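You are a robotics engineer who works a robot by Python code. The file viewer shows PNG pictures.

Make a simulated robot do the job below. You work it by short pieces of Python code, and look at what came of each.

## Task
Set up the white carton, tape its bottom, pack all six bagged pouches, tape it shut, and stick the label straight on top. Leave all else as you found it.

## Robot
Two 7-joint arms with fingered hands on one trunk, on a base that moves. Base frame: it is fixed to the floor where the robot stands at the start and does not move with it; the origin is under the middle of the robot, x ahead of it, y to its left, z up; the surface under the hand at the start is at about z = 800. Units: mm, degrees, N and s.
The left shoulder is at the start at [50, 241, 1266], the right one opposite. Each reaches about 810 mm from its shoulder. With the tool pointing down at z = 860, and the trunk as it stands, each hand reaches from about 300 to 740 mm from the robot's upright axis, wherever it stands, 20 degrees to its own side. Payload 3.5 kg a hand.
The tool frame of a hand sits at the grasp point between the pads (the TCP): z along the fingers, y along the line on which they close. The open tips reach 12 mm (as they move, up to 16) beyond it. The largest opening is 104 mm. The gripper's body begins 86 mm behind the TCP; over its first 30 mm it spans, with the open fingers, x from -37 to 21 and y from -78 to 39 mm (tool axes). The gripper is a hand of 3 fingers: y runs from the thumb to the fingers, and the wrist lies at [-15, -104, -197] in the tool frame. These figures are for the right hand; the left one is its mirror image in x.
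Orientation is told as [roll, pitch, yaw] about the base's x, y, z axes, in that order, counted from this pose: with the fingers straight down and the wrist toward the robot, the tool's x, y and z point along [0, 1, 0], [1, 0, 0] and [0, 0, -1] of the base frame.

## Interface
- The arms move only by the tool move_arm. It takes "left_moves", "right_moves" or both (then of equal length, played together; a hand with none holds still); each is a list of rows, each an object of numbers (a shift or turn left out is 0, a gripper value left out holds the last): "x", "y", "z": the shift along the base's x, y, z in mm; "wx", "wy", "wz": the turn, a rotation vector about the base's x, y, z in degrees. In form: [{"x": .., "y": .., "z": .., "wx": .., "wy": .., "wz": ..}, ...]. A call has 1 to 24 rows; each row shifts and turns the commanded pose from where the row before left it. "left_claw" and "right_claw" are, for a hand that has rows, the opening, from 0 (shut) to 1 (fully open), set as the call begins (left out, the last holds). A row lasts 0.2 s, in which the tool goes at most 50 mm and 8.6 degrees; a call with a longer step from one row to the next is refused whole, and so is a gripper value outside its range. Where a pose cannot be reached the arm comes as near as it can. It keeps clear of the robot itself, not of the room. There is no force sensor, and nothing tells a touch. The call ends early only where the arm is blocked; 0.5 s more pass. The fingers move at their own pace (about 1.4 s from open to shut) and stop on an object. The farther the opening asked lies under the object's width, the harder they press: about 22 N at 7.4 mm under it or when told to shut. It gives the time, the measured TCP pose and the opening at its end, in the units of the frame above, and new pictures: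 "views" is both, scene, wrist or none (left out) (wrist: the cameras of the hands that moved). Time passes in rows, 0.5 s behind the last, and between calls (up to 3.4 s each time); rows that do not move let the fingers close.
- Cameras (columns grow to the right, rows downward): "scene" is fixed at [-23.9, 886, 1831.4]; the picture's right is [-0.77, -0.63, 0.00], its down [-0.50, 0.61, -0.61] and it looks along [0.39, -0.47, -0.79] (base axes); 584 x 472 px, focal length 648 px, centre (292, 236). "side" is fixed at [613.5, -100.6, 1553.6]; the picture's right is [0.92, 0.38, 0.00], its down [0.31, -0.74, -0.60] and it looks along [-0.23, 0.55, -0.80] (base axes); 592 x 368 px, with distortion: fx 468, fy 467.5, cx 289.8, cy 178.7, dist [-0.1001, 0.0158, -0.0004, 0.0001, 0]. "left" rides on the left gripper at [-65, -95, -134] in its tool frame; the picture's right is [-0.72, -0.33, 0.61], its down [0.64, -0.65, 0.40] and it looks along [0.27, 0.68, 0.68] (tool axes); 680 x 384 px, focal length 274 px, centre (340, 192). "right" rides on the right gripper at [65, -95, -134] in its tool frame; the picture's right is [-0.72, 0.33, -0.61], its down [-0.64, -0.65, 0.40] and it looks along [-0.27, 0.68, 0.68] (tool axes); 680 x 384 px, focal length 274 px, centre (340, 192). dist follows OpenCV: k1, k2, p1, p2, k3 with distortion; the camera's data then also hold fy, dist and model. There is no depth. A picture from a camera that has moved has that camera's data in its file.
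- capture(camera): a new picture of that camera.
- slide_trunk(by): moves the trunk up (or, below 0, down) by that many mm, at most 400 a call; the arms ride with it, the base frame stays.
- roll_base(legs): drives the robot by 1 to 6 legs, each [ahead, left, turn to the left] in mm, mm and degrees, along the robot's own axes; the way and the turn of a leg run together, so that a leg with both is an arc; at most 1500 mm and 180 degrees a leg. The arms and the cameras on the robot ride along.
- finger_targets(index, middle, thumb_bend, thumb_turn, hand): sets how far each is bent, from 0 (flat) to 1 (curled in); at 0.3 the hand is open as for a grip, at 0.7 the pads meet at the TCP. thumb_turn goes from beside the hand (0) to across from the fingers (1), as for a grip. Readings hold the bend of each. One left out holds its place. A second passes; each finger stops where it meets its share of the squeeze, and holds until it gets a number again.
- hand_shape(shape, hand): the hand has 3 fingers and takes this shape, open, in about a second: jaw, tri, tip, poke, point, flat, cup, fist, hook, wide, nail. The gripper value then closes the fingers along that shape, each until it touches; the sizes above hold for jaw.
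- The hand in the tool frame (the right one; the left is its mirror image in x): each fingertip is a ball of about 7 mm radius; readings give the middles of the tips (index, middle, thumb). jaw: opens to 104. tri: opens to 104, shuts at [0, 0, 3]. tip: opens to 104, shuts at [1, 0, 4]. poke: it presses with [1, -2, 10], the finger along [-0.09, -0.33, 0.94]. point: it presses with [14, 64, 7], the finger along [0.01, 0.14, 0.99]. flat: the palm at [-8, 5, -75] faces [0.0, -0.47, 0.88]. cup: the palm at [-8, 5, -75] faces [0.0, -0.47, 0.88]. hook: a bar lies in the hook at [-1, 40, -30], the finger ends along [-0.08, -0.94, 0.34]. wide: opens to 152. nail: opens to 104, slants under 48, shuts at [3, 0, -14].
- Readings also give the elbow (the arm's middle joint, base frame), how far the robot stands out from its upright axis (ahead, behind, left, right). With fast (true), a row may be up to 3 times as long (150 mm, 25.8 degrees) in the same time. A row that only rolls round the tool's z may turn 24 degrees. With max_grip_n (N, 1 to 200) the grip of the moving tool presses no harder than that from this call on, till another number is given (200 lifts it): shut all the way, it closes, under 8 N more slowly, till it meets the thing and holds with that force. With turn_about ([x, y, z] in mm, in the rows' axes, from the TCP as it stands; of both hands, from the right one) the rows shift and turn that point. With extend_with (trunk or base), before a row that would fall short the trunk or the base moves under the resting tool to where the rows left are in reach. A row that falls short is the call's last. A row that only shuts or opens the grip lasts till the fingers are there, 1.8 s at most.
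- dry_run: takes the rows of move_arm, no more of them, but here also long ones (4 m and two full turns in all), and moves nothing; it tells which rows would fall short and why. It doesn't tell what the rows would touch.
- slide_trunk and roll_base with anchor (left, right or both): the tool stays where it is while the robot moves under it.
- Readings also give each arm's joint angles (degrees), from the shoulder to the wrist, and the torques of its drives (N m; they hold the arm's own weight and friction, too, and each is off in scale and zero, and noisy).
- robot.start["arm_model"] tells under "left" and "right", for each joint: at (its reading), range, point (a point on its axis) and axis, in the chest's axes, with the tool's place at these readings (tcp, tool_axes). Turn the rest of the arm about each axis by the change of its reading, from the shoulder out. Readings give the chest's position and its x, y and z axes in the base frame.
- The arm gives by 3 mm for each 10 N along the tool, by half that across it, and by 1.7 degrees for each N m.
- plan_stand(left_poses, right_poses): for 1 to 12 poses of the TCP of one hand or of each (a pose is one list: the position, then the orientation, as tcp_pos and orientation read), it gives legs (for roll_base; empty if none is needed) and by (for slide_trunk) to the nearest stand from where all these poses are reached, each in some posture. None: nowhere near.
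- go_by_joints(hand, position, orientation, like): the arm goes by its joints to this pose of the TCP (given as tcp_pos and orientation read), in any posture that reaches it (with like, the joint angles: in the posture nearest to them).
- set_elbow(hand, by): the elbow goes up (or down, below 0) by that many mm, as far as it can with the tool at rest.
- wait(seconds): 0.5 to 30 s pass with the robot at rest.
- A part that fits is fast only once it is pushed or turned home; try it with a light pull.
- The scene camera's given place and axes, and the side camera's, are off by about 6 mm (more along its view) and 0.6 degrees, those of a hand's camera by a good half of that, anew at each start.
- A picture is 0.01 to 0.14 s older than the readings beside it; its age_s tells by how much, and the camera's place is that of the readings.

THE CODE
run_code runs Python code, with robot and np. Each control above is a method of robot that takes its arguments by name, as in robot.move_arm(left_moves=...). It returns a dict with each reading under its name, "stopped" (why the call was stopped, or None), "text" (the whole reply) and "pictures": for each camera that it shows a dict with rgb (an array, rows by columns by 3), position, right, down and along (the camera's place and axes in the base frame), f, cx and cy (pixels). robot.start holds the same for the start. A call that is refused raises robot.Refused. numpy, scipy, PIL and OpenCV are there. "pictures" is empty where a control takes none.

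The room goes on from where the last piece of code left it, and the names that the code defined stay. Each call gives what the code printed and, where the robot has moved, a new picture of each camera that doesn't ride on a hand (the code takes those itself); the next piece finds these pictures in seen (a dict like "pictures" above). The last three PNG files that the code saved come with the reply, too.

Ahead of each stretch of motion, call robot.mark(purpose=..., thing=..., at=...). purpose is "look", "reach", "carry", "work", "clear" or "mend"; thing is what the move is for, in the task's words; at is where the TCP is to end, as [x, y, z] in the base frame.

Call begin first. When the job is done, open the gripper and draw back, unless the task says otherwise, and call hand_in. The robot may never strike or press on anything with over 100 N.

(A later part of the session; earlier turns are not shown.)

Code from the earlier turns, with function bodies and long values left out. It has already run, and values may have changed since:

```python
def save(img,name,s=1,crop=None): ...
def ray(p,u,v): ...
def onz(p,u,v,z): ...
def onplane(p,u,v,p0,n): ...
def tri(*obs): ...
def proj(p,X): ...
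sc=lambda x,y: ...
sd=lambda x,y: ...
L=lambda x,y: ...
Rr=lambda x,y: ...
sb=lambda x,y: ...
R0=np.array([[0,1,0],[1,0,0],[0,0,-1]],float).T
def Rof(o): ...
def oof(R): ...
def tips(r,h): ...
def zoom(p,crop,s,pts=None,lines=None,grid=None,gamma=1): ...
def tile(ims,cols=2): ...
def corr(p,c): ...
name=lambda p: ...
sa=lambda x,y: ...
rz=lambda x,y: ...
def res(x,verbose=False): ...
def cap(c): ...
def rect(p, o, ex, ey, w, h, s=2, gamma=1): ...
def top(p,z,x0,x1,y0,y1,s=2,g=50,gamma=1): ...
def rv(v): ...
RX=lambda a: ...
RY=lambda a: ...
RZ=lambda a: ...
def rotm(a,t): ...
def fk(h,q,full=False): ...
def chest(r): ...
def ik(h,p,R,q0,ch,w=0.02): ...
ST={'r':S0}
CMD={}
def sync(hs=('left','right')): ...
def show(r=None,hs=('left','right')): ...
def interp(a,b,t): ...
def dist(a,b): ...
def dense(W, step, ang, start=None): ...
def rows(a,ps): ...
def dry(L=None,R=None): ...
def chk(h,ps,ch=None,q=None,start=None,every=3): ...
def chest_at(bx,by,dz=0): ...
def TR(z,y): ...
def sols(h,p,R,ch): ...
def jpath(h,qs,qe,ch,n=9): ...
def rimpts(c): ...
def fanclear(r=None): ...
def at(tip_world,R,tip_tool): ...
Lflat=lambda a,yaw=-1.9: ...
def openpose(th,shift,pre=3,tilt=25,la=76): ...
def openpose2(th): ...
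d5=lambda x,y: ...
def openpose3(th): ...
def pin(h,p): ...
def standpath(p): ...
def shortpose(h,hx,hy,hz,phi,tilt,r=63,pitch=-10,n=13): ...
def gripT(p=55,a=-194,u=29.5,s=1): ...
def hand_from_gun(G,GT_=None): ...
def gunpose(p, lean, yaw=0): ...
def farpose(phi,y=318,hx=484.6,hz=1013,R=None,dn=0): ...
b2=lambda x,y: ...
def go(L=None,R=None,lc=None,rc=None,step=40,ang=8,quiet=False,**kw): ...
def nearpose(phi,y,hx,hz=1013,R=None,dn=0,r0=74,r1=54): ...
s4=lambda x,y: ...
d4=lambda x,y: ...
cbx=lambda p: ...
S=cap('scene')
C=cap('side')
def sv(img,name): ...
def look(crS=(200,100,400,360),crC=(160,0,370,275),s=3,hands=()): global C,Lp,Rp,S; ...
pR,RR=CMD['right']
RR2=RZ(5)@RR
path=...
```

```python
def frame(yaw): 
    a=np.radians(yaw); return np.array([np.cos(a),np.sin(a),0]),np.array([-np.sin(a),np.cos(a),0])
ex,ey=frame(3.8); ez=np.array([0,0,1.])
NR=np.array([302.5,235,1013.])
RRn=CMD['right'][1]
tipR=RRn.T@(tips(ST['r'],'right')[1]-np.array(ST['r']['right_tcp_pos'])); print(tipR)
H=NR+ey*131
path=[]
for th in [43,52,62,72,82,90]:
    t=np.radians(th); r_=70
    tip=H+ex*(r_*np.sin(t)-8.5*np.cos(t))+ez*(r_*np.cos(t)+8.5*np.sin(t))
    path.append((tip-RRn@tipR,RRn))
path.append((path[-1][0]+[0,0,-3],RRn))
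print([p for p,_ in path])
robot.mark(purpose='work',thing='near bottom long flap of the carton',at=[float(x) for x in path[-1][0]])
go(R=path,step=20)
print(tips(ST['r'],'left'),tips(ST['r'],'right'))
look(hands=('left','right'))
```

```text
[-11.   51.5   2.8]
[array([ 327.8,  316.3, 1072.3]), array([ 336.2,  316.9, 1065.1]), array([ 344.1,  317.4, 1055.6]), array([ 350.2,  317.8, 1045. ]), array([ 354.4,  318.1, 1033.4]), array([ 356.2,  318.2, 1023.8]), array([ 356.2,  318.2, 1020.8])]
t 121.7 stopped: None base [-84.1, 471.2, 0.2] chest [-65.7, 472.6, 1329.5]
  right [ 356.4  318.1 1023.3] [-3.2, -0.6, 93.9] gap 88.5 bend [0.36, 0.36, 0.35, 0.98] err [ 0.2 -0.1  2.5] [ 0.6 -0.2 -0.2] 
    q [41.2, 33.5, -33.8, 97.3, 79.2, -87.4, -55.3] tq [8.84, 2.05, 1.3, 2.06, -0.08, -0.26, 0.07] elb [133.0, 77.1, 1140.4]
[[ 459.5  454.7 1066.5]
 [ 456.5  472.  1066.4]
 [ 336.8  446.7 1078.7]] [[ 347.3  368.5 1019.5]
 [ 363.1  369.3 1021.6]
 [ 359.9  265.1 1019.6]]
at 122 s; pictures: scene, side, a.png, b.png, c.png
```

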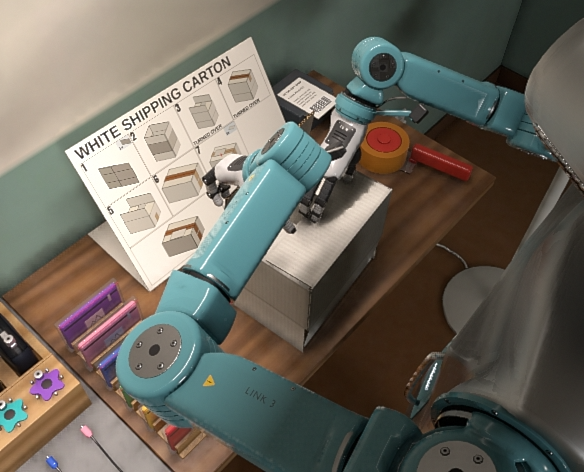

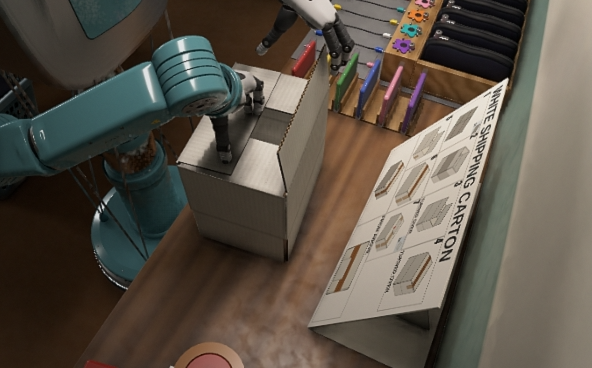

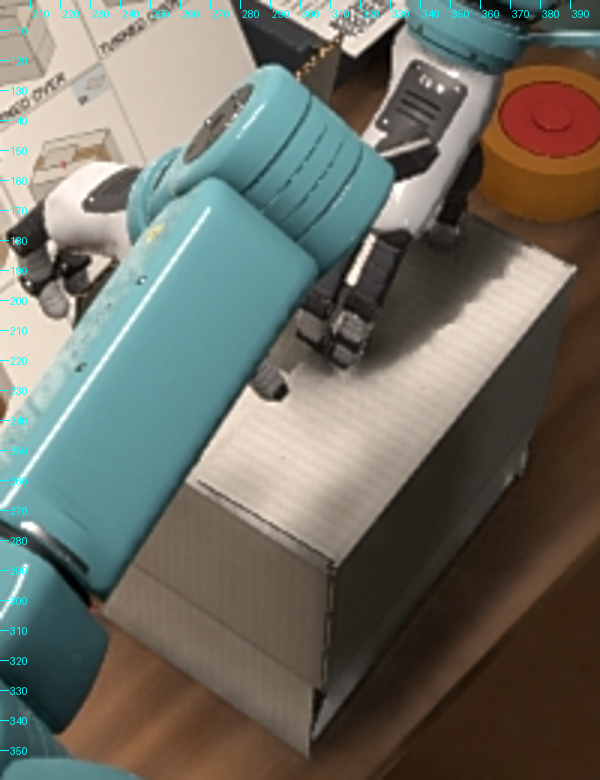

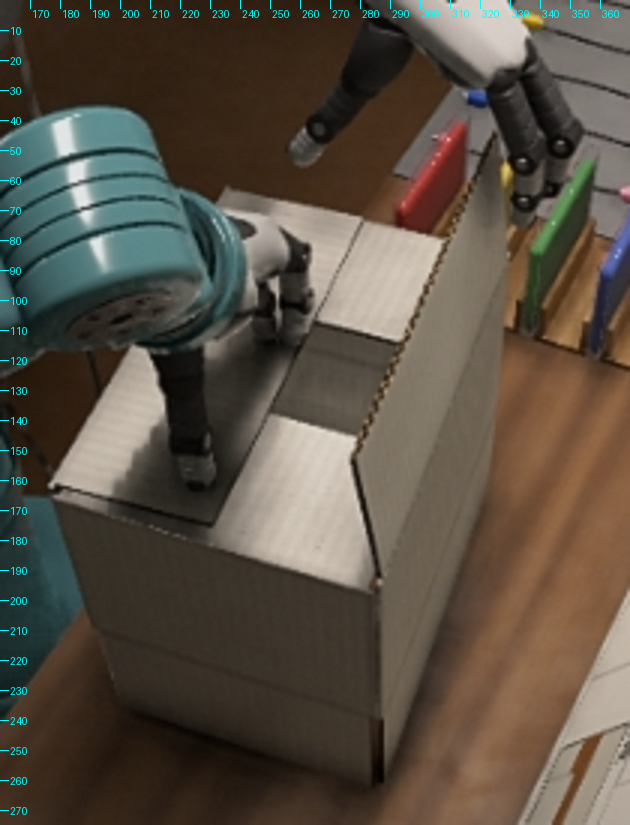

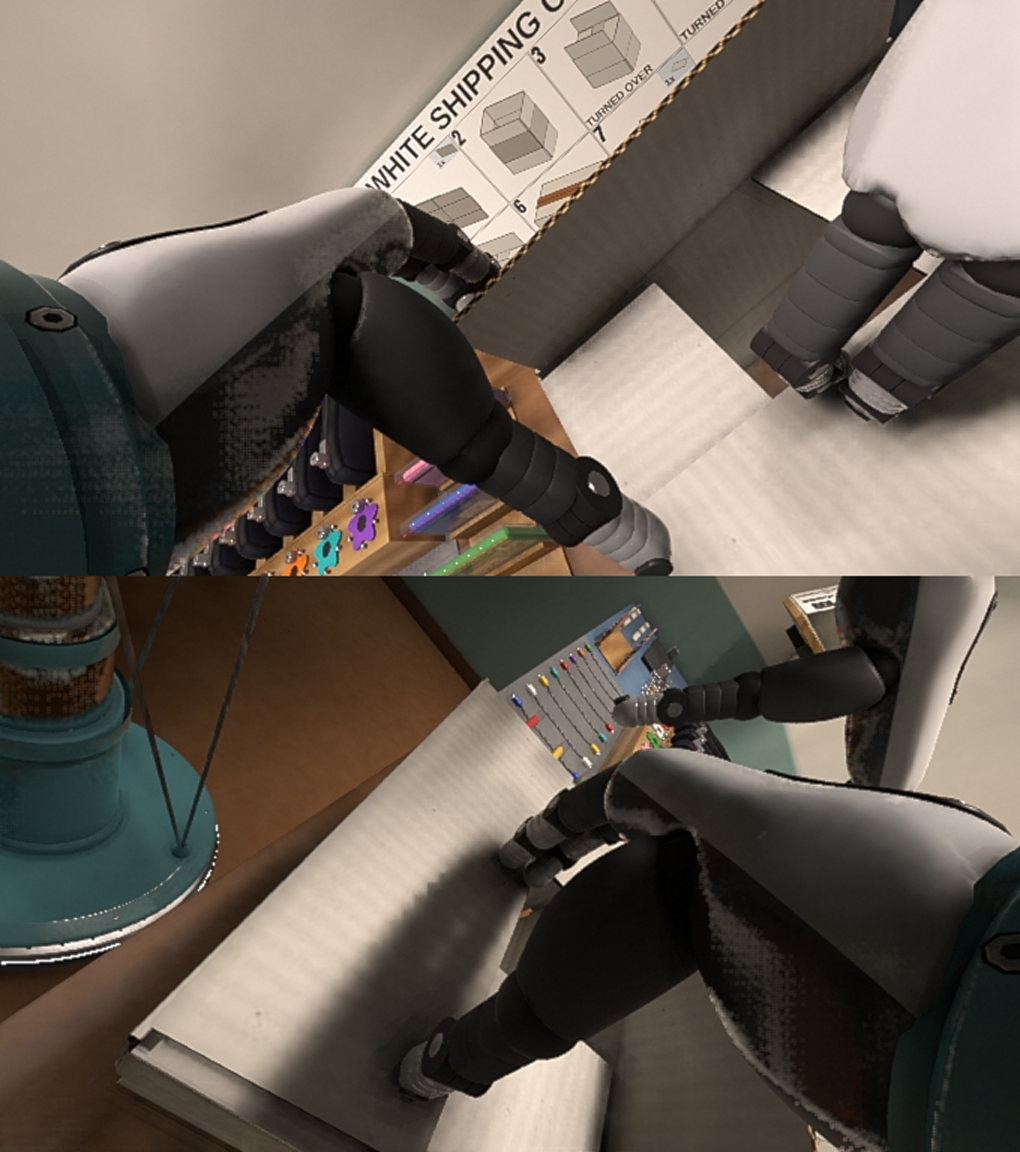

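```python
print('nr hinge',tri((S,391.5,188.5),(C,176.7,162)))
print('far top r',tri((S,314,112.5),(C,278,152.5)))
print('near edge r',tri((S,355,171),(C,230.5,174)))
for n,p,uv,z in [('nl',S,(311,286.5),1013),('nl',C,(235,62.5),1013),('near edge l',C,(280.5,72.5),1014),('near edge r',C,(230.5,174),1014),('fr',C,(286,194),1013),('fl',C,(328,83),1013),('far top l',C,(324,44),1098),
   ('nl bot long',S,(304,346),800),('nl bot short',S,(303,352),800),('nr bot',S,(373.5,259),800),('fr bot',C,(287,260.5),800),('fr bot short',C,(283.5,261.5),800),('nr bot short',C,(201,237),800),('nr low',C,(191,210.5),885),('fr low',C,(286,239),885)]:
    print(n,onz(p,*uv,z))
```

```text
nr hinge (array([ 292.5,  234.5, 1013.7]), array([0.4, 0.4]))
far top r (array([ 452.2,  246.2, 1095.1]), array([0.4, 0.4]))
near edge r (array([ 369.4,  243.3, 1010.3]), array([6.7, 6.7]))
nl [ 276.1  469.5 1013. ]
nl [ 271.3  472.  1013. ]
near edge l [ 357.6  476.5 1014. ]
near edge r [ 376.7  244.4 1014. ]
fr [ 464.6  243.  1013. ]
fl [ 442.8  483.5 1013. ]
far top l [ 433.4  474.9 1098. ]
nl bot long [286.4 464.4 800. ]
nl bot short [280.5 474.5 800. ]
nr bot [300.2 234.4 800. ]
fr bot [464.2 246.  800. ]
fr bot short [459.2 241.8 800. ]
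nr bot short [299.  229.7 800. ]
nr low [293.4 231.4 885. ]
fr low [464.3 242.  885. ]
at 122 s; pictures: none, as the robot has not moved
```

```python
ex,ey=frame(4.6)
FL=np.array([444+7.,483.5,1012.])-ex*1.0
RLn=RZ(4.6)@R0
tipL=np.array([2.5,23.5,4.])
H=FL-ey*28
def farL(th,r_=65,off=8.5):
    t=np.radians(th)
    tip=H-ex*(r_*np.sin(t)-off*np.cos(t))+ez*(r_*np.cos(t)+off*np.sin(t))
    return (tip-RLn@tipL,RLn)
pL,RL=CMD['left'];pR,RR=CMD['right']
p1=farL(3)[0]
Lw=[(pL+(p1-pL)*k/5,RZ(4.6*k/5)@RL) for k in range(1,6)]+[farL(t) for t in (12,22,32,42,52,62,72)]
pR2=pR+ex*8+[0,0,-2]
Rw=[(pR+(pR2-pR)*min(1,k/4),RR) for k in range(1,13)]
print([p for p,_ in Lw])
dry(L=Lw,R=Rw)
```

```text
[array([ 418.3,  458.4, 1072.9]), array([ 422.2,  456.7, 1075. ]), array([ 426.2,  455. , 1077.1]), array([ 430.1,  453.3, 1079.2]), array([ 434.1,  451.5, 1081.4]), array([ 423.8,  450.7, 1081.3]), array([ 412.6,  449.8, 1079.5]), array([ 401.9,  448.9, 1075.6]), array([ 392. ,  448.2, 1070. ]), array([ 383.2,  447.4, 1062.7]), array([ 375.8,  446.9, 1054. ]), array([ 370. ,  446.4, 1044.2])]
every row is in reach
left fingertips at the last pose, as now bent (base frame): [[416.0, 445.0, 1041.0], [412.0, 462.0, 1041.0], [295.0, 425.0, 1052.0]]
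right fingertips at the last pose, as now bent (base frame): [[354.0, 370.0, 1013.0], [370.0, 371.0, 1015.0], [367.0, 266.0, 1014.0]]
at 122 s; pictures: scene, side
```

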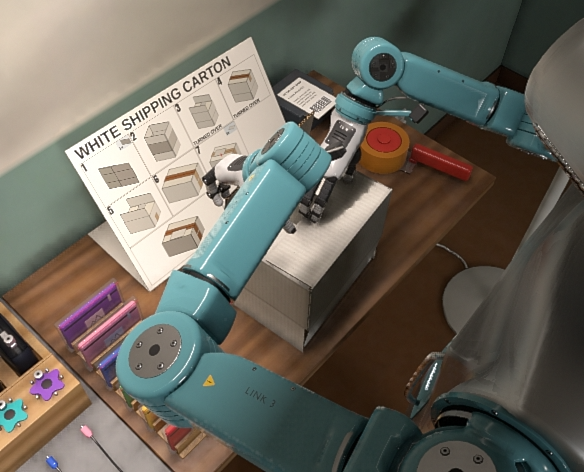

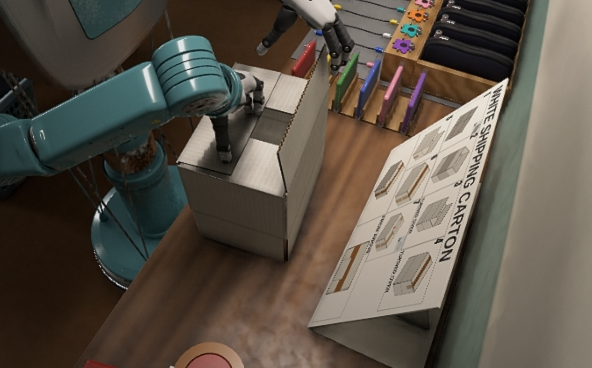

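```python
fl=lambda t: farL(t,57+8.5*np.radians(t))
p1=fl(5)[0]
Lw=[(pL+(p1-pL)*k/5,RZ(4.6*k/5)@RL) for k in range(1,6)]+[fl(t) for t in (13,22,32,42,52,62,72)]
robot.mark(purpose='work',thing='far bottom long flap of the carton',at=[float(x) for x in Lw[-1][0]])
go(L=Lw,R=Rw,lc=0.31)
print(tips(ST['r'],'left'),tips(ST['r'],'right'))
look(hands=('left','right'))
```

```text
t 124.6 stopped: None base [-84.1, 471.2, 0.2] chest [-65.1, 473.6, 1330.1]
  left [ 366.9  446.9 1054.1] [-0.1, -1.2, 5.0] gap 50.5 bend [0.48, 0.49, 0.52, 1.0] err [-0.6  0.7  9.1] [ 0.  -1.2  0.4] 
    q [69.1, 8.2, -80.8, 102.3, 29.1, -100.8, 87.8] tq [7.3, -0.94, 2.73, 1.86, 1.34, 0.2, -0.13] elb [236.0, 726.8, 1209.8]
  right [ 363.7  318.9 1022.6] [-2.9, -0.2, 93.8] gap 88.7 bend [0.35, 0.36, 0.35, 0.98] err [-0.5  0.1  3.8] [ 0.2  0.1 -0.3] 
    q [42.4, 32.7, -34.3, 95.1, 78.9, -87.8, -56.0] tq [8.43, 2.4, 1.74, 1.27, -0.54, 0.42, -0.23] elb [140.1, 80.6, 1141.8]
[[ 402.6  444.3 1049.5]
 [ 400.   460.5 1050.5]
 [ 335.3  443.7 1050.8]] [[ 354.4  370.1 1018. ]
 [ 371.5  370.9 1018.9]
 [ 365.9  265.9 1019.1]]
at 125 s; pictures: scene, side, a.png, b.png, c.png
```

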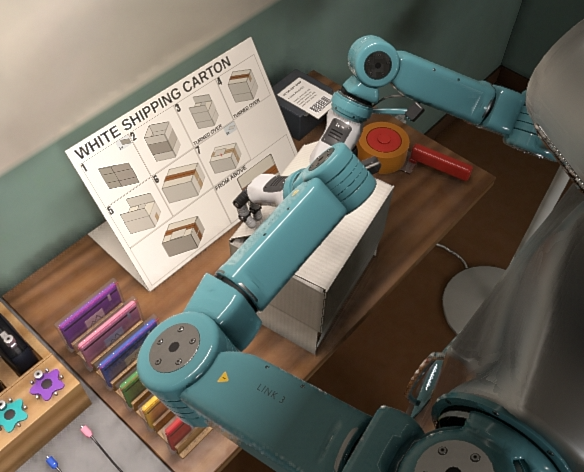

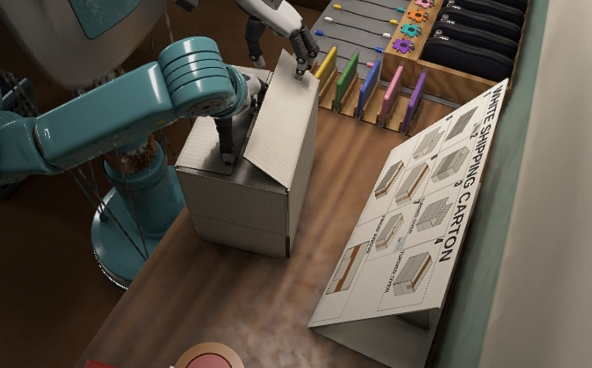

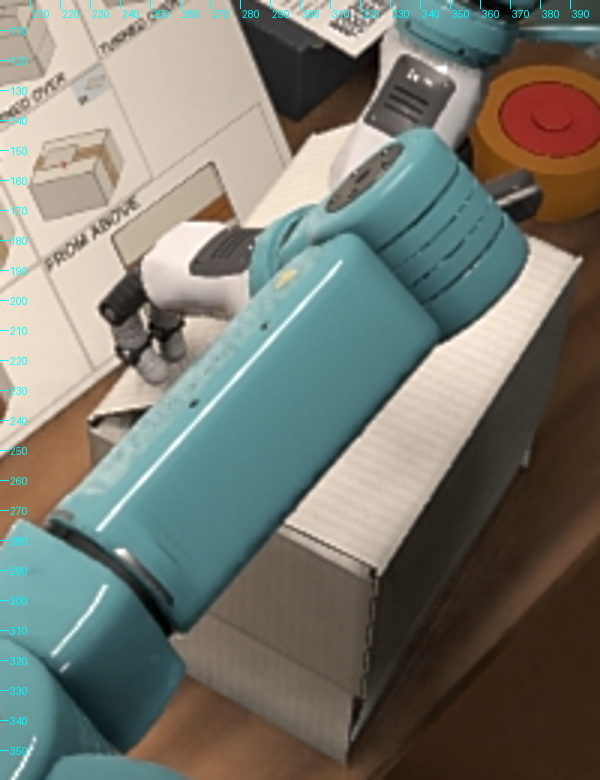

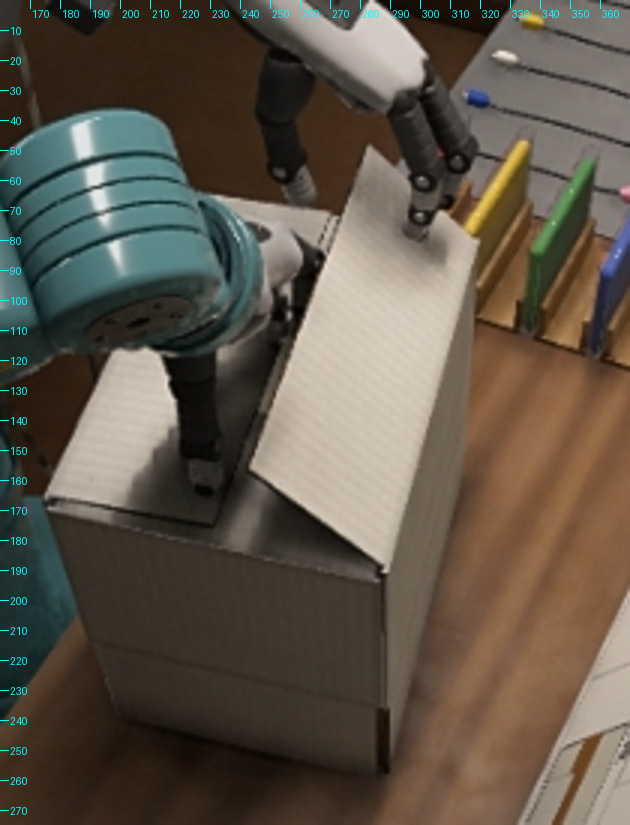

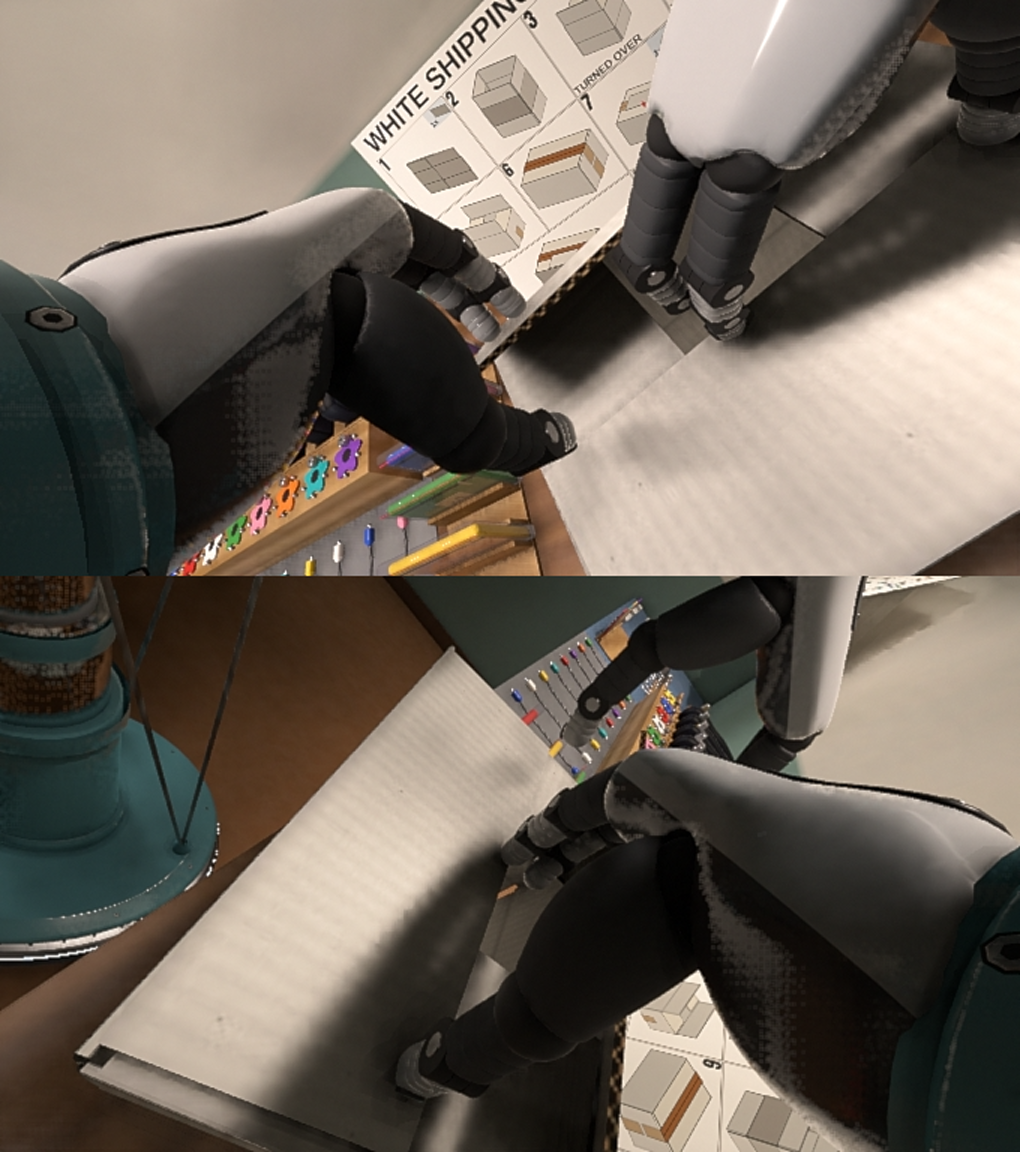

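```python
save(zoom(S,(215,130,405,365),4,grid=10),'a.png');save(zoom(C,(165,40,335,270),4,grid=10),'b.png')
print('nr hinge',tri((S,393,185.5),(C,175,165.5)))
print('far top r',tri((S,335,140),(C,243.5,156)))
print('fr',tri((S,304.5,144),(C,288,189)))
print('fl',tri((S,229.5,239.5),(C,319.5,80)))
for n,p,uv,z in [('nl',S,(325,290),1013),('near edge l',C,(272,71.5),1014),('near edge r',C,(231,174),1014),('fr',C,(288,189),1013),('fl',C,(319.5,80),1013),('far top l',C,(283,48.5),1062),('far top r',C,(243.5,156),1062),
   ('nl bot short',S,(315.5,355),800),('nr bot',S,(375,256),800),('fr bot',C,(289,257),800),('fr bot short',C,(285.5,257.5),800),('nr bot short',C,(200,239),800),('nr low',C,(190,213),885),('fr low',C,(288,235.5),885),('nl low',S,(319.5,332),885)]:
    print(n,onz(p,*uv,z))
```

```text
nr hinge (array([ 294. ,  227.6, 1014.1]), array([0.7, 0.7]))
far top r (array([ 402.7,  247.3, 1064.5]), array([1.9, 1.9]))
fr (array([ 465.3,  250.1, 1016.5]), array([0.5, 0.5]))
fl (array([ 426.9,  484.3, 1013.7]), array([0.2, 0.2]))
nl [ 256.5  461.  1013. ]
near edge l [ 342.8  473.3 1014. ]
near edge r [ 377.4  244.7 1014. ]
fr [ 463.9  252.1 1013. ]
fl [ 426.8  485.1 1013. ]
far top l [ 360.2  482.7 1062. ]
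far top r [ 400.1  248.  1062. ]
nl bot short [260.2 465.  800. ]
nr bot [302.1 226.7 800. ]
fr bot [464.8 253.8 800. ]
fr bot short [459.4 250.5 800. ]
nr bot short [299.3 225.3 800. ]
nr low [294.3 226.3 885. ]
fr low [464.9 249.3 885. ]
nl low [257.5 463.4 885. ]
at 125 s; pictures: a.png, b.png
```

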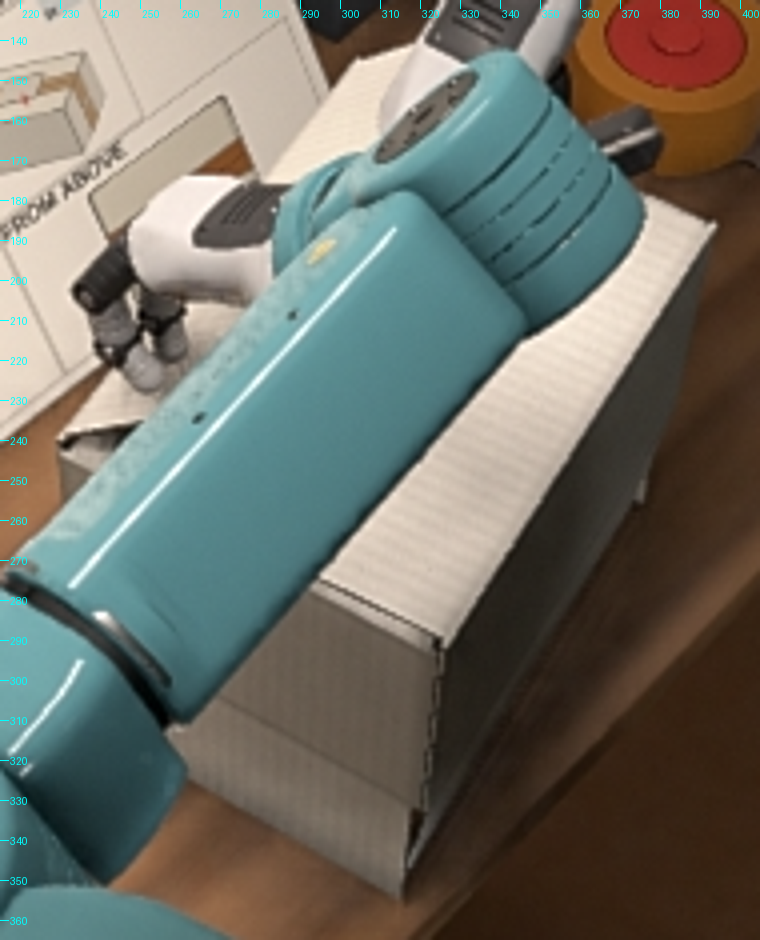

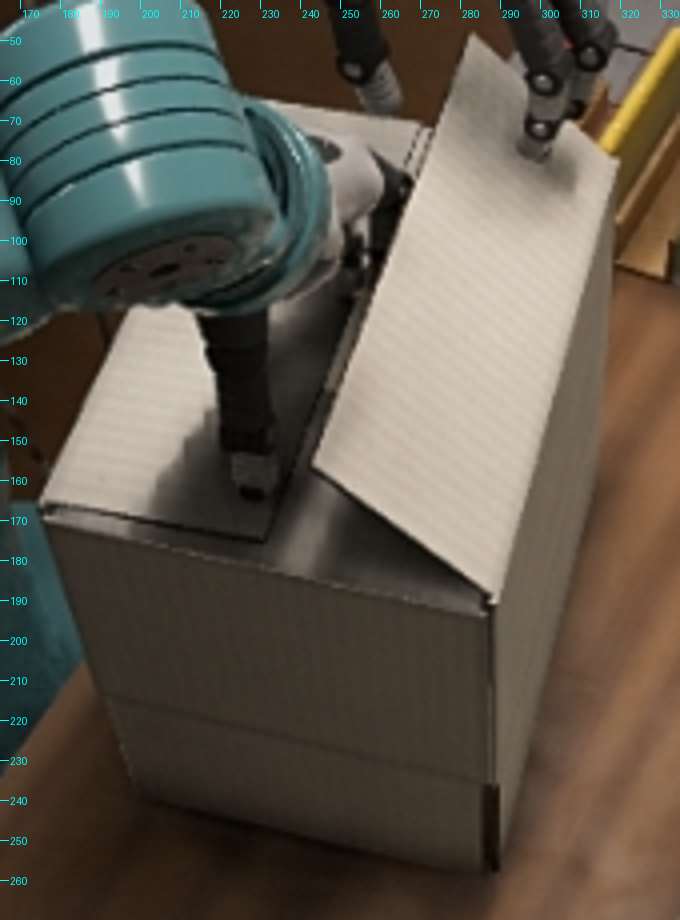

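```python
ex,ey=frame(9.0)
RLn=RZ(9)@R0
pR,RR=CMD['right']
pL1=np.array([354.,445,1054])
Lw=[(np.array([363,446,1050.]),RZ(6)@R0),(np.array([358,445.5,1053.]),RZ(8)@R0)]+[(pL1,RLn)]*6
Rw=[(pR+[0,0,1],RR)]*3+[(pR+[-2,0,15],RR),(pR+[-3,0,35],RR),(pR+[-3,-3,58],RR),(pR+[-2,-15,80],RR),(pR+[2,-40,95],RR)]
robot.mark(purpose='mend',thing='bottom long flaps of the carton',at=[float(x) for x in pL1])
go(L=Lw,R=Rw,lc=0.78)
print(tips(ST['r'],'left'),tips(ST['r'],'right'))
look(hands=('left','right'))
```

```text
t 126.8 stopped: None base [-84.1, 471.2, 0.2] chest [-64.7, 472.5, 1328.8]
  left [ 353.8  445.6 1056. ] [0.0, 0.0, 9.1] gap 118.0 bend [0.28, 0.26, 0.07, 0.98] err [-0.2  0.6  2. ] [-0.  -0.   0.1] 
    q [68.3, 6.5, -80.0, 103.5, 29.4, -106.4, 91.9] tq [11.89, -1.42, 5.75, 2.16, -0.41, 0.09, -0.08] elb [232.8, 716.5, 1204.7]
  right [ 366.7  279.6 1113.3] [-2.9, -0.4, 94.1] gap 85.6 bend [0.36, 0.36, 0.37, 0.98] err [ 0.5  0.8 -0.5] [ 0.4  0.1 -0. ] 
    q [50.3, 36.3, -27.9, 97.2, 86.9, -98.5, -51.7] tq [13.54, 2.96, 4.12, 2.25, 0.47, 0.32, 0.01] elb [155.9, 64.6, 1177.9]
[[ 419.5  449.4 1056.7]
 [ 418.3  467.1 1056.3]
 [ 288.3  435.3 1058.2]] [[ 357.4  330.3 1108.6]
 [ 374.2  331.7 1109.8]
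 [ 370.   227.6 1110.6]]
at 127 s; pictures: scene, side, a.png, b.png, c.png
```

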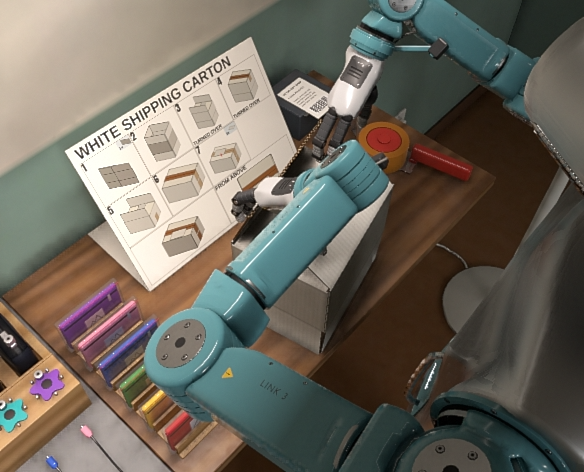

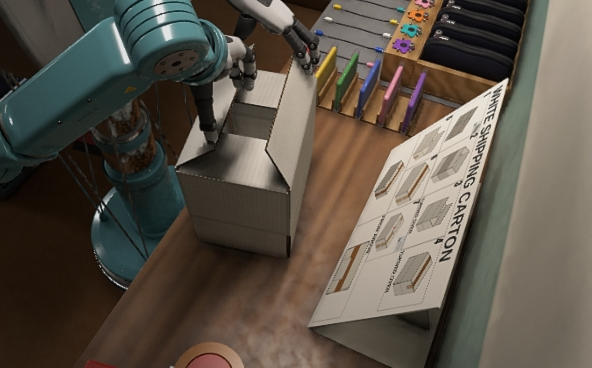

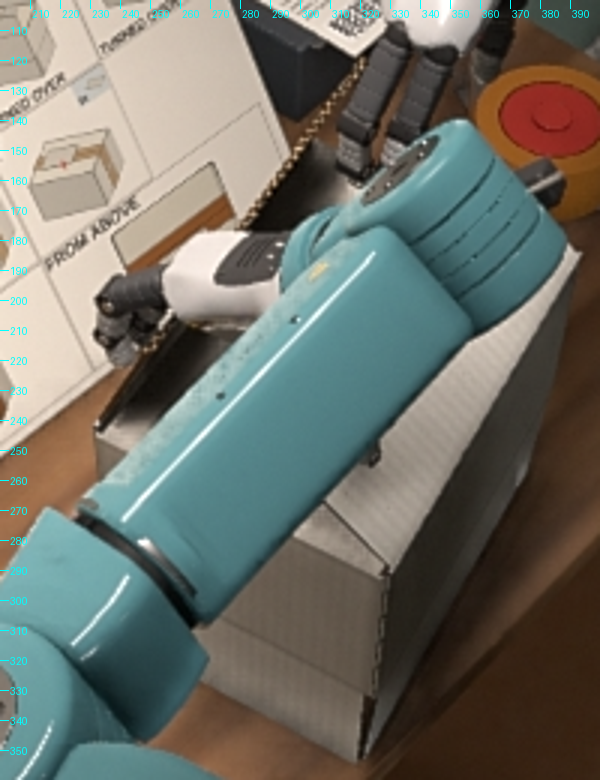

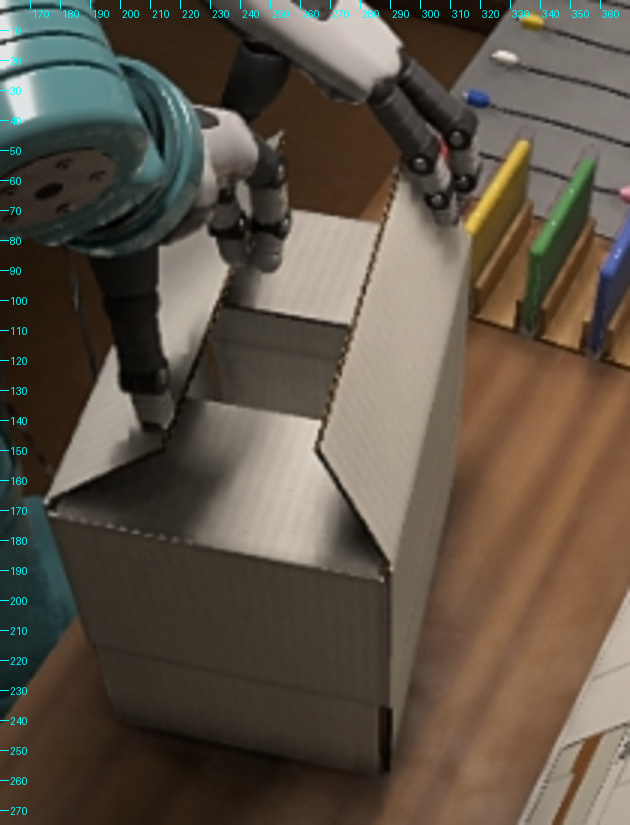

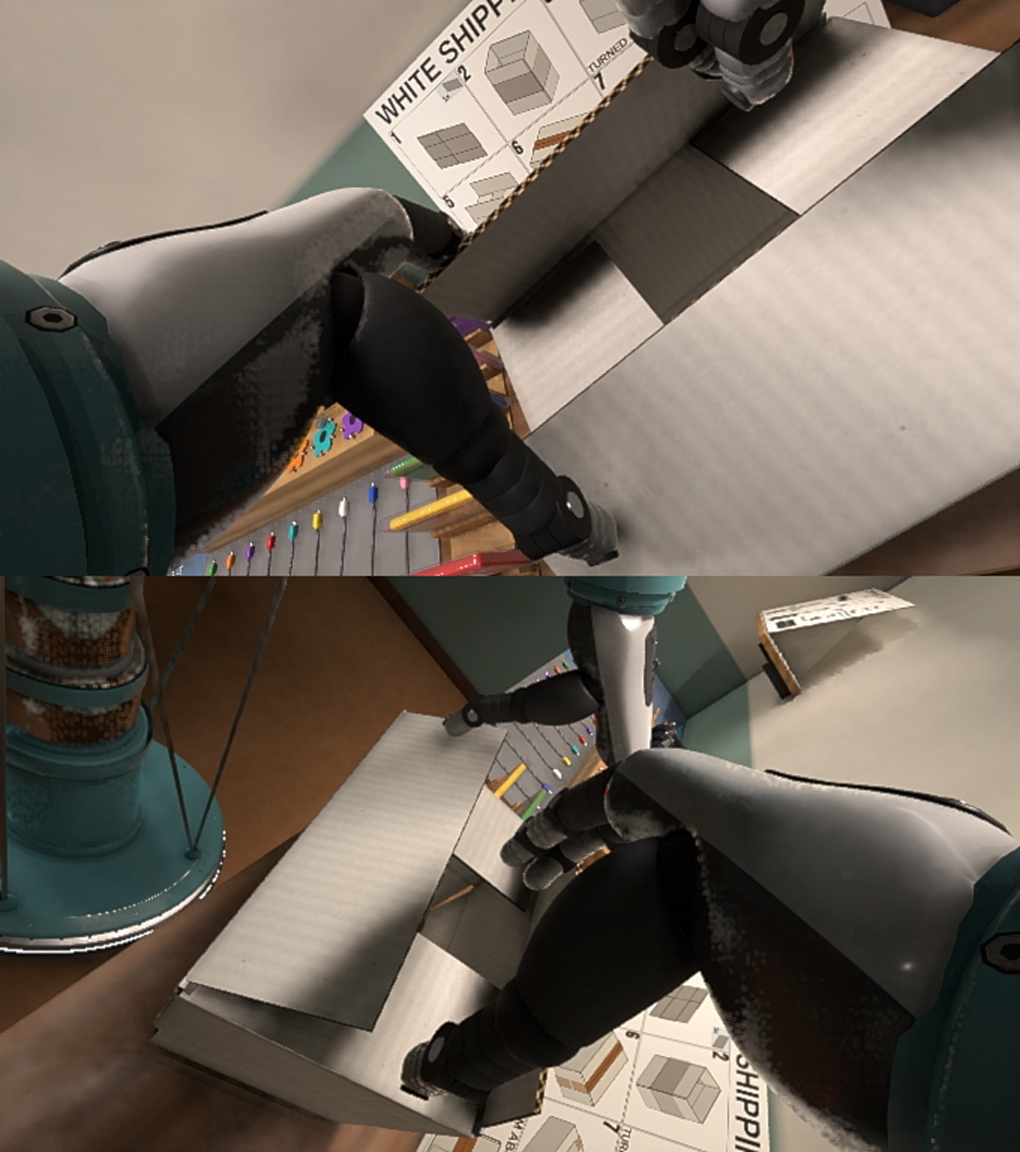

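```python
pL2=np.array([343.5,444,1020.])
pL1=CMD['left'][0]
Lw=[(pL1+(pL2-pL1)*np.array([a,a,b]),RLn) for a,b in [(0.3,0.03),(0.6,0.12),(0.85,0.3),(1,0.55),(1,0.8),(1,1)]]
robot.mark(purpose='work',thing='bottom long flaps of the carton',at=[float(x) for x in pL2])
go(L=Lw,lc=0.31)
print(tips(ST['r'],'left'))
look(hands=('left','right'))
```

```text
t 128.4 stopped: None base [-84.1, 471.2, 0.2] chest [-65.5, 472.1, 1329.5]
  left [ 344.7  443.6 1027.7] [-0.2, -0.8, 9.1] gap 101.0 bend [0.29, 0.28, 0.37, 0.97] err [ 1.2 -0.4  7.7] [-0.1 -0.8  0.1] 
    q [65.9, 6.8, -83.7, 103.4, 26.2, -104.0, 94.6] tq [5.28, -0.11, 1.58, 1.12, 1.58, 0.13, -0.18] elb [227.6, 719.9, 1195.4]
[[ 407.7  447.1 1029. ]
 [ 405.2  464.2 1027.4]
 [ 287.4  434.9 1026.1]]
at 128 s; pictures: scene, side, a.png, b.png, c.png
```

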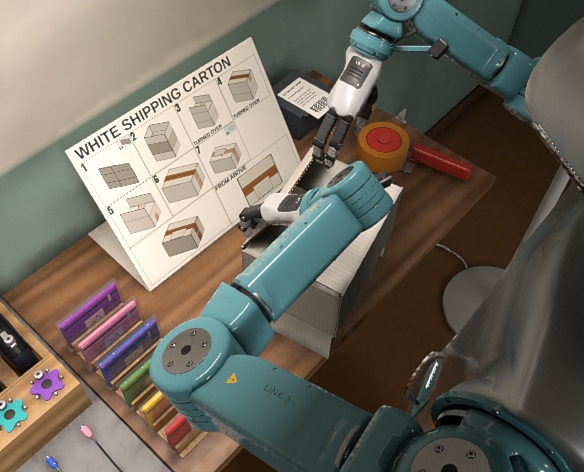

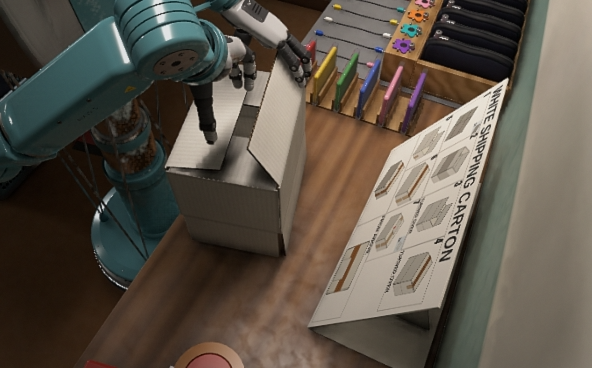

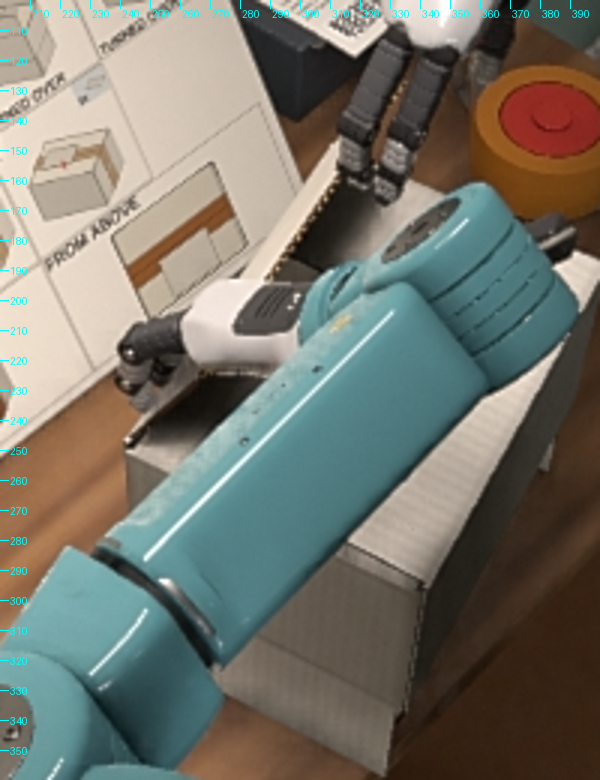

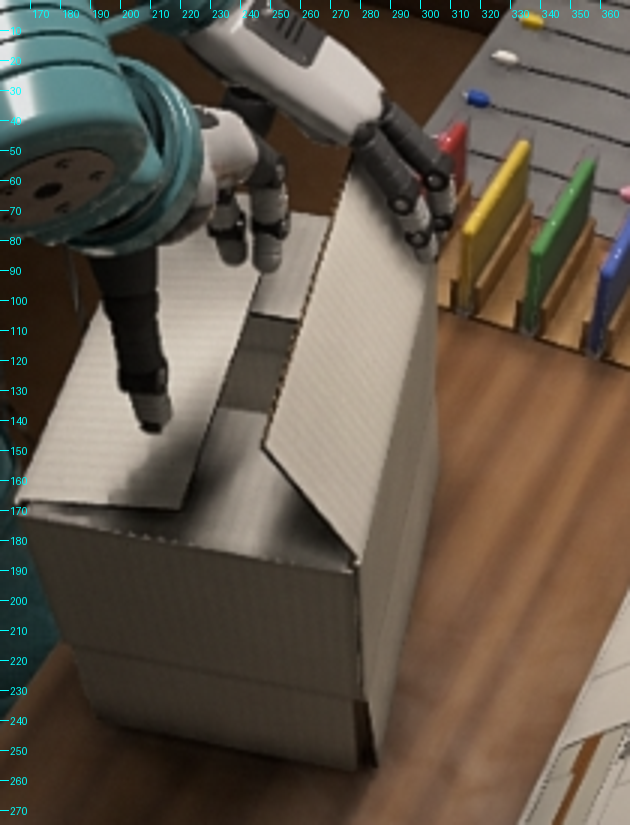

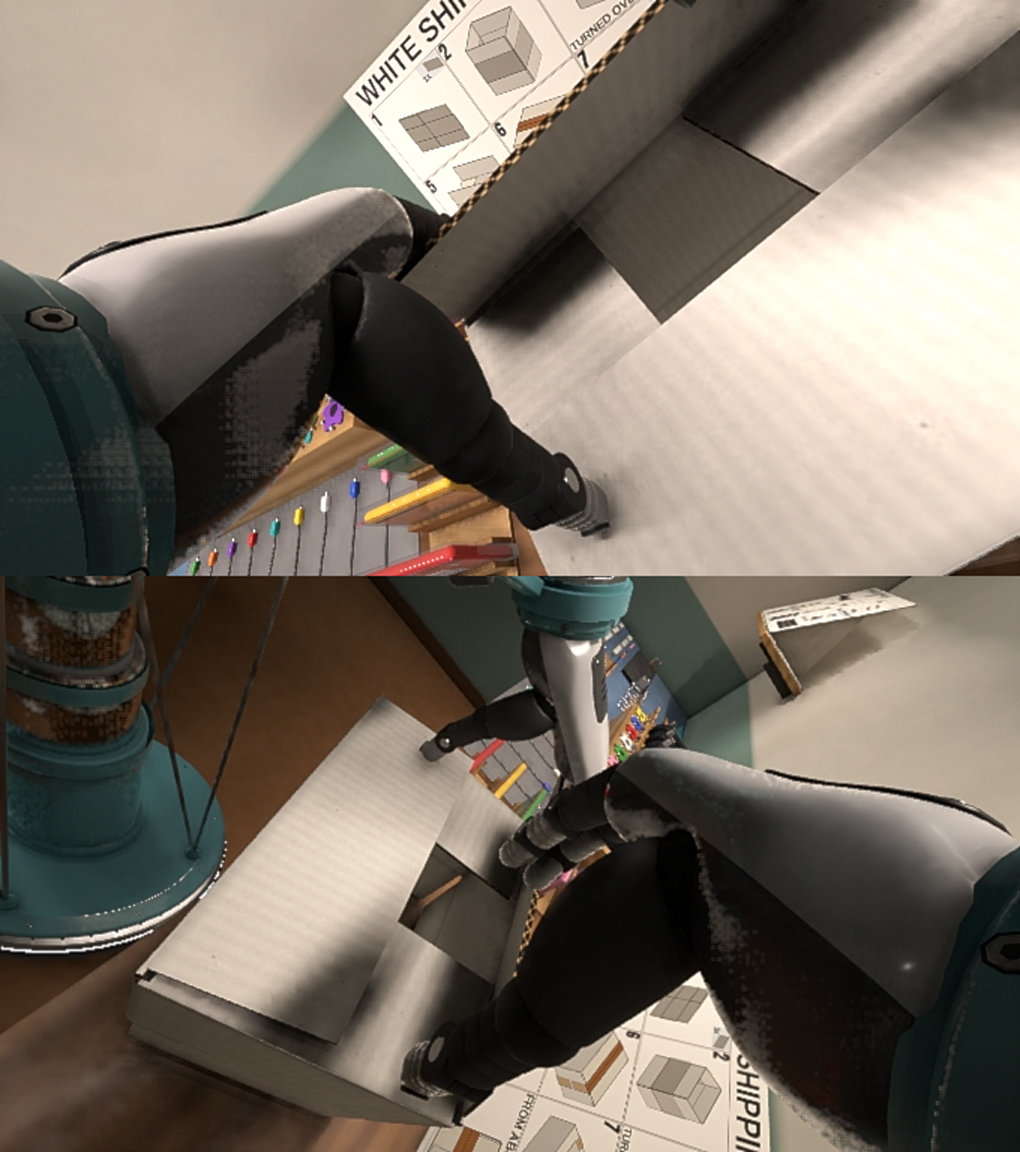

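```python
save(zoom(S,(215,130,420,375),4,grid=10),'a.png');save(zoom(C,(155,40,325,270),4,grid=10),'b.png')
print('nr hinge',tri((S,403,187),(C,165.5,167)))
print('fl',tri((S,242,248),(C,306,82)))
print('far top r',tri((S,327,133),(C,247.5,148)))
for n,p,uv,z in [('nl',S,(340.5,294),1013),('nr',C,(165.5,167),1013),('fr',C,(279,186),1013),('fl',S,(242,248),1013),('far top r',C,(247.5,148),1080),('near edge r',C,(220,170),1025),
   ('nl bot short',S,(328,358),800),('nr bot',S,(382,257),800),('fr bot',C,(285,255),800),('fr bot short',C,(279,257),800),('nr bot short',C,(193,239),800),('nr low',C,(183,215),885),('fr low',C,(280,233),885),
   ('edge',S,(300,385),800),('edge',S,(360,322),800),('edge',S,(400,281),800),('edge',C,(183,216),800),('edge',C,(130,287),800)]:
    print(n,onz(p,*uv,z))
```

```text
nr hinge (array([ 280.7,  219.7, 1013.3]), array([0.6, 0.6]))
fl (array([ 404.7,  479.6, 1005.6]), array([0.4, 0.4]))
far top r (array([ 411. ,  253.5, 1079.1]), array([5.6, 5.6]))
nl [ 234.8  451.8 1013. ]
nr [ 281.   220.1 1013. ]
fr [ 450.1  252.  1013. ]
fl [ 401.3  483.4 1013. ]
far top r [ 406.7  249.7 1080. ]
near edge r [ 364.3  238.1 1025. ]
nl bot short [240.  455.6 800. ]
nr bot [290.3 220.  800. ]
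fr bot [456.7 254.7 800. ]
fr bot short [448.3 247.  800. ]
nr bot short [287.3 220.3 800. ]
nr low [285.2 218.2 885. ]
fr low [450.9 248.7 885. ]
edge [245.9 525.3 800. ]
edge [239.1 362.6 800. ]
edge [232.9 243.3 800. ]
edge [245.1 256.9 800. ]
edge [231.6  93.4 800. ]
at 128 s; pictures: a.png, b.png
```

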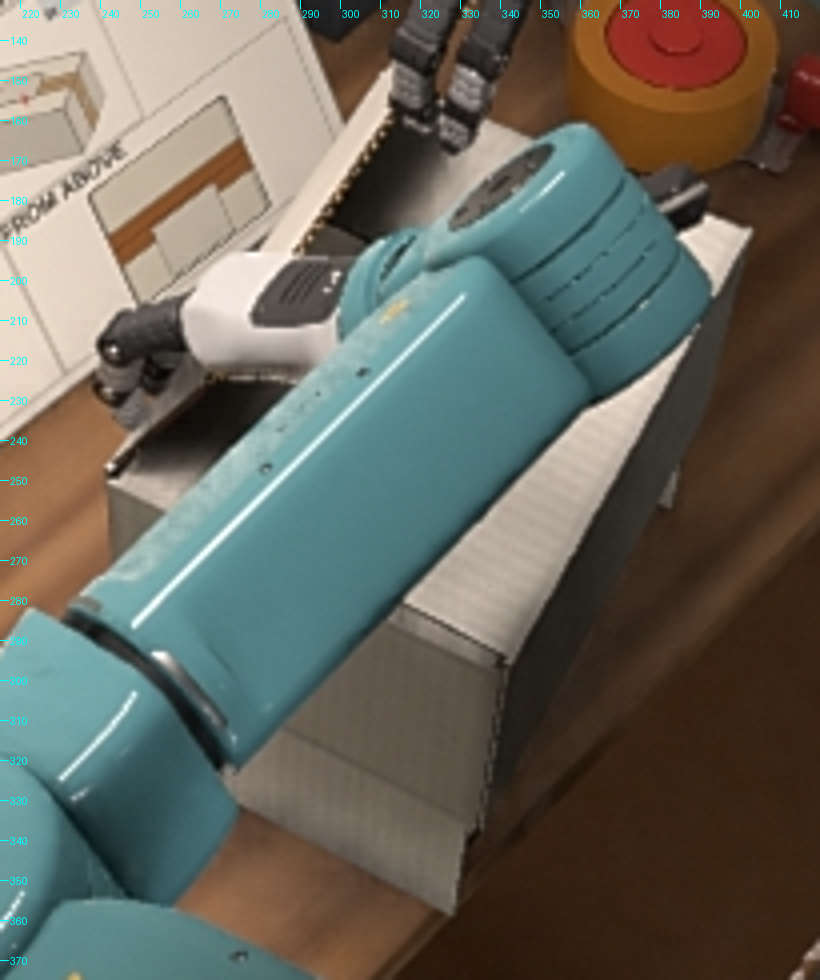

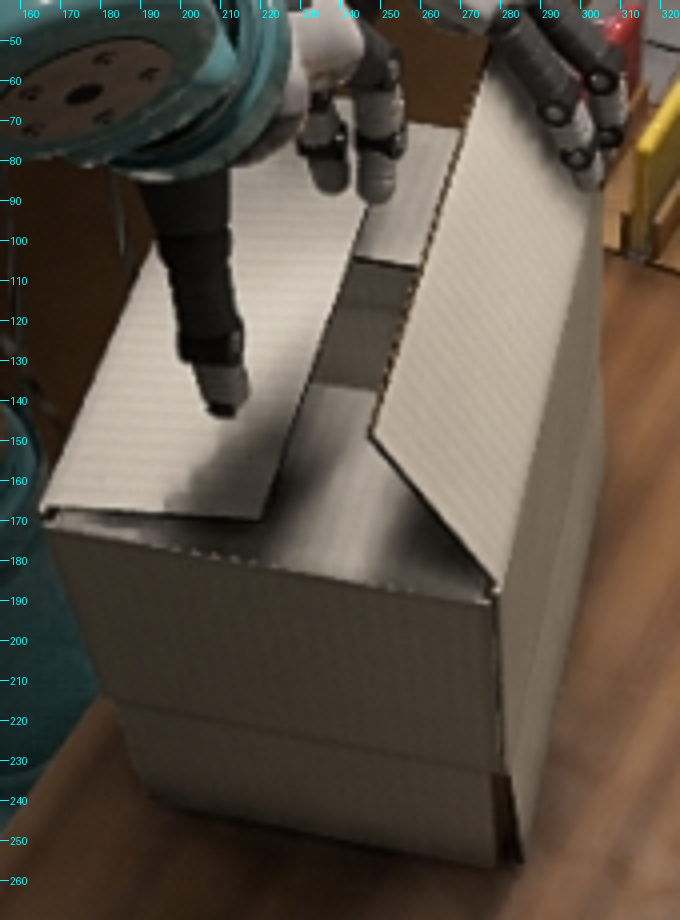

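```python
c0=np.mean([[235,452],[281,220],[450,252],[403,482]],axis=0); c0=np.array([*c0,0.]); yaw0=11.2
def cpose(t): return c0+np.array([46*t,0,0]), RZ(yaw0-7*t)
pL,RL=CMD['left']; pL=np.array([344.5,443.6,1023.5])
relL=(RZ(yaw0).T@(pL-c0), RZ(yaw0).T@RL)
RRb=RZ(-3.9)@RZ(-1.1+0)@CMD['right'][1]   # carton-aligned
RRb=RZ(90-oof(CMD['right'][1])[2])@CMD['right'][1]
print(oof(RRb))
tipI=np.array([6,51,3.5])
def rfar(t,th,dz=0,r0=64):
    c,Rc=cpose(t); a=np.radians(th); r_=r0+8.5*(a-np.radians(32))
    tip=np.array([85-(r_*np.sin(a)-8.5*np.cos(a)), -119+85+51, 1012+r_*np.cos(a)+8.5*np.sin(a)+dz])
    return (c+Rc@(tip-RRb@tipI), Rc@RRb)
def lrel(t):
    c,Rc=cpose(t); return (c+Rc@relL[0],Rc@relL[1])
ths=[32,39,46,54,62,70,78,85,90]
off=lambda th:(64+8.5*np.radians(th-32))*np.sin(np.radians(th))-8.5*np.cos(np.radians(th))
ts=[(off(t)-off(32))/(off(90)-off(32)) for t in ths]
p0,Rr0=rfar(0,32)
Rw=[(np.array([390,310,1112.]),RZ(-3)@Rr0),(p0+[3,0,18],Rr0)]+[rfar(t,th) for t,th in zip(ts,ths)]+[rfar(1,90,-3)]
Lw=[lrel(0)]*2+[lrel(t) for t in ts]+[lrel(1)]
for a,b in zip(Lw,Rw): print(a[0],b[0])
dry(L=Lw,R=Rw)
```

```text
[-3.  0. 90.]
[ 344.5  443.6 1023.5] [ 390.  310. 1112.]
[ 344.5  443.6 1023.5] [ 414.7  330.6 1092.6]
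[ 344.5  443.6 1023.5] [ 411.7  330.6 1074.6]
[ 354.   443.5 1023.5] [ 411.4  327.9 1071.7]
[ 363.1  443.4 1023.5] [ 411.1  325.5 1067.8]
[ 372.8  443.3 1023.5] [ 410.6  323.4 1062.2]
[ 381.6  443.1 1023.5] [ 410.1  321.7 1055.4]
[ 389.2  443.  1023.5] [ 409.7  320.5 1047.6]
[ 395.4  442.8 1023.5] [ 409.3  319.6 1038.8]
[ 399.5  442.7 1023.5] [ 409.   319.2 1030.5]
[ 401.7  442.6 1023.5] [ 408.9  318.9 1024.3]
[ 401.7  442.6 1023.5] [ 408.9  318.9 1021.3]
every row is in reach
left fingertips at the last pose, as now bent (base frame): [[465.0, 439.0, 1024.0], [464.0, 456.0, 1022.0], [342.0, 441.0, 1023.0]]
right fingertips at the last pose, as now bent (base frame): [[399.0, 370.0, 1016.0], [416.0, 371.0, 1017.0], [412.0, 268.0, 1017.0]]
at 128 s; pictures: scene, side
```

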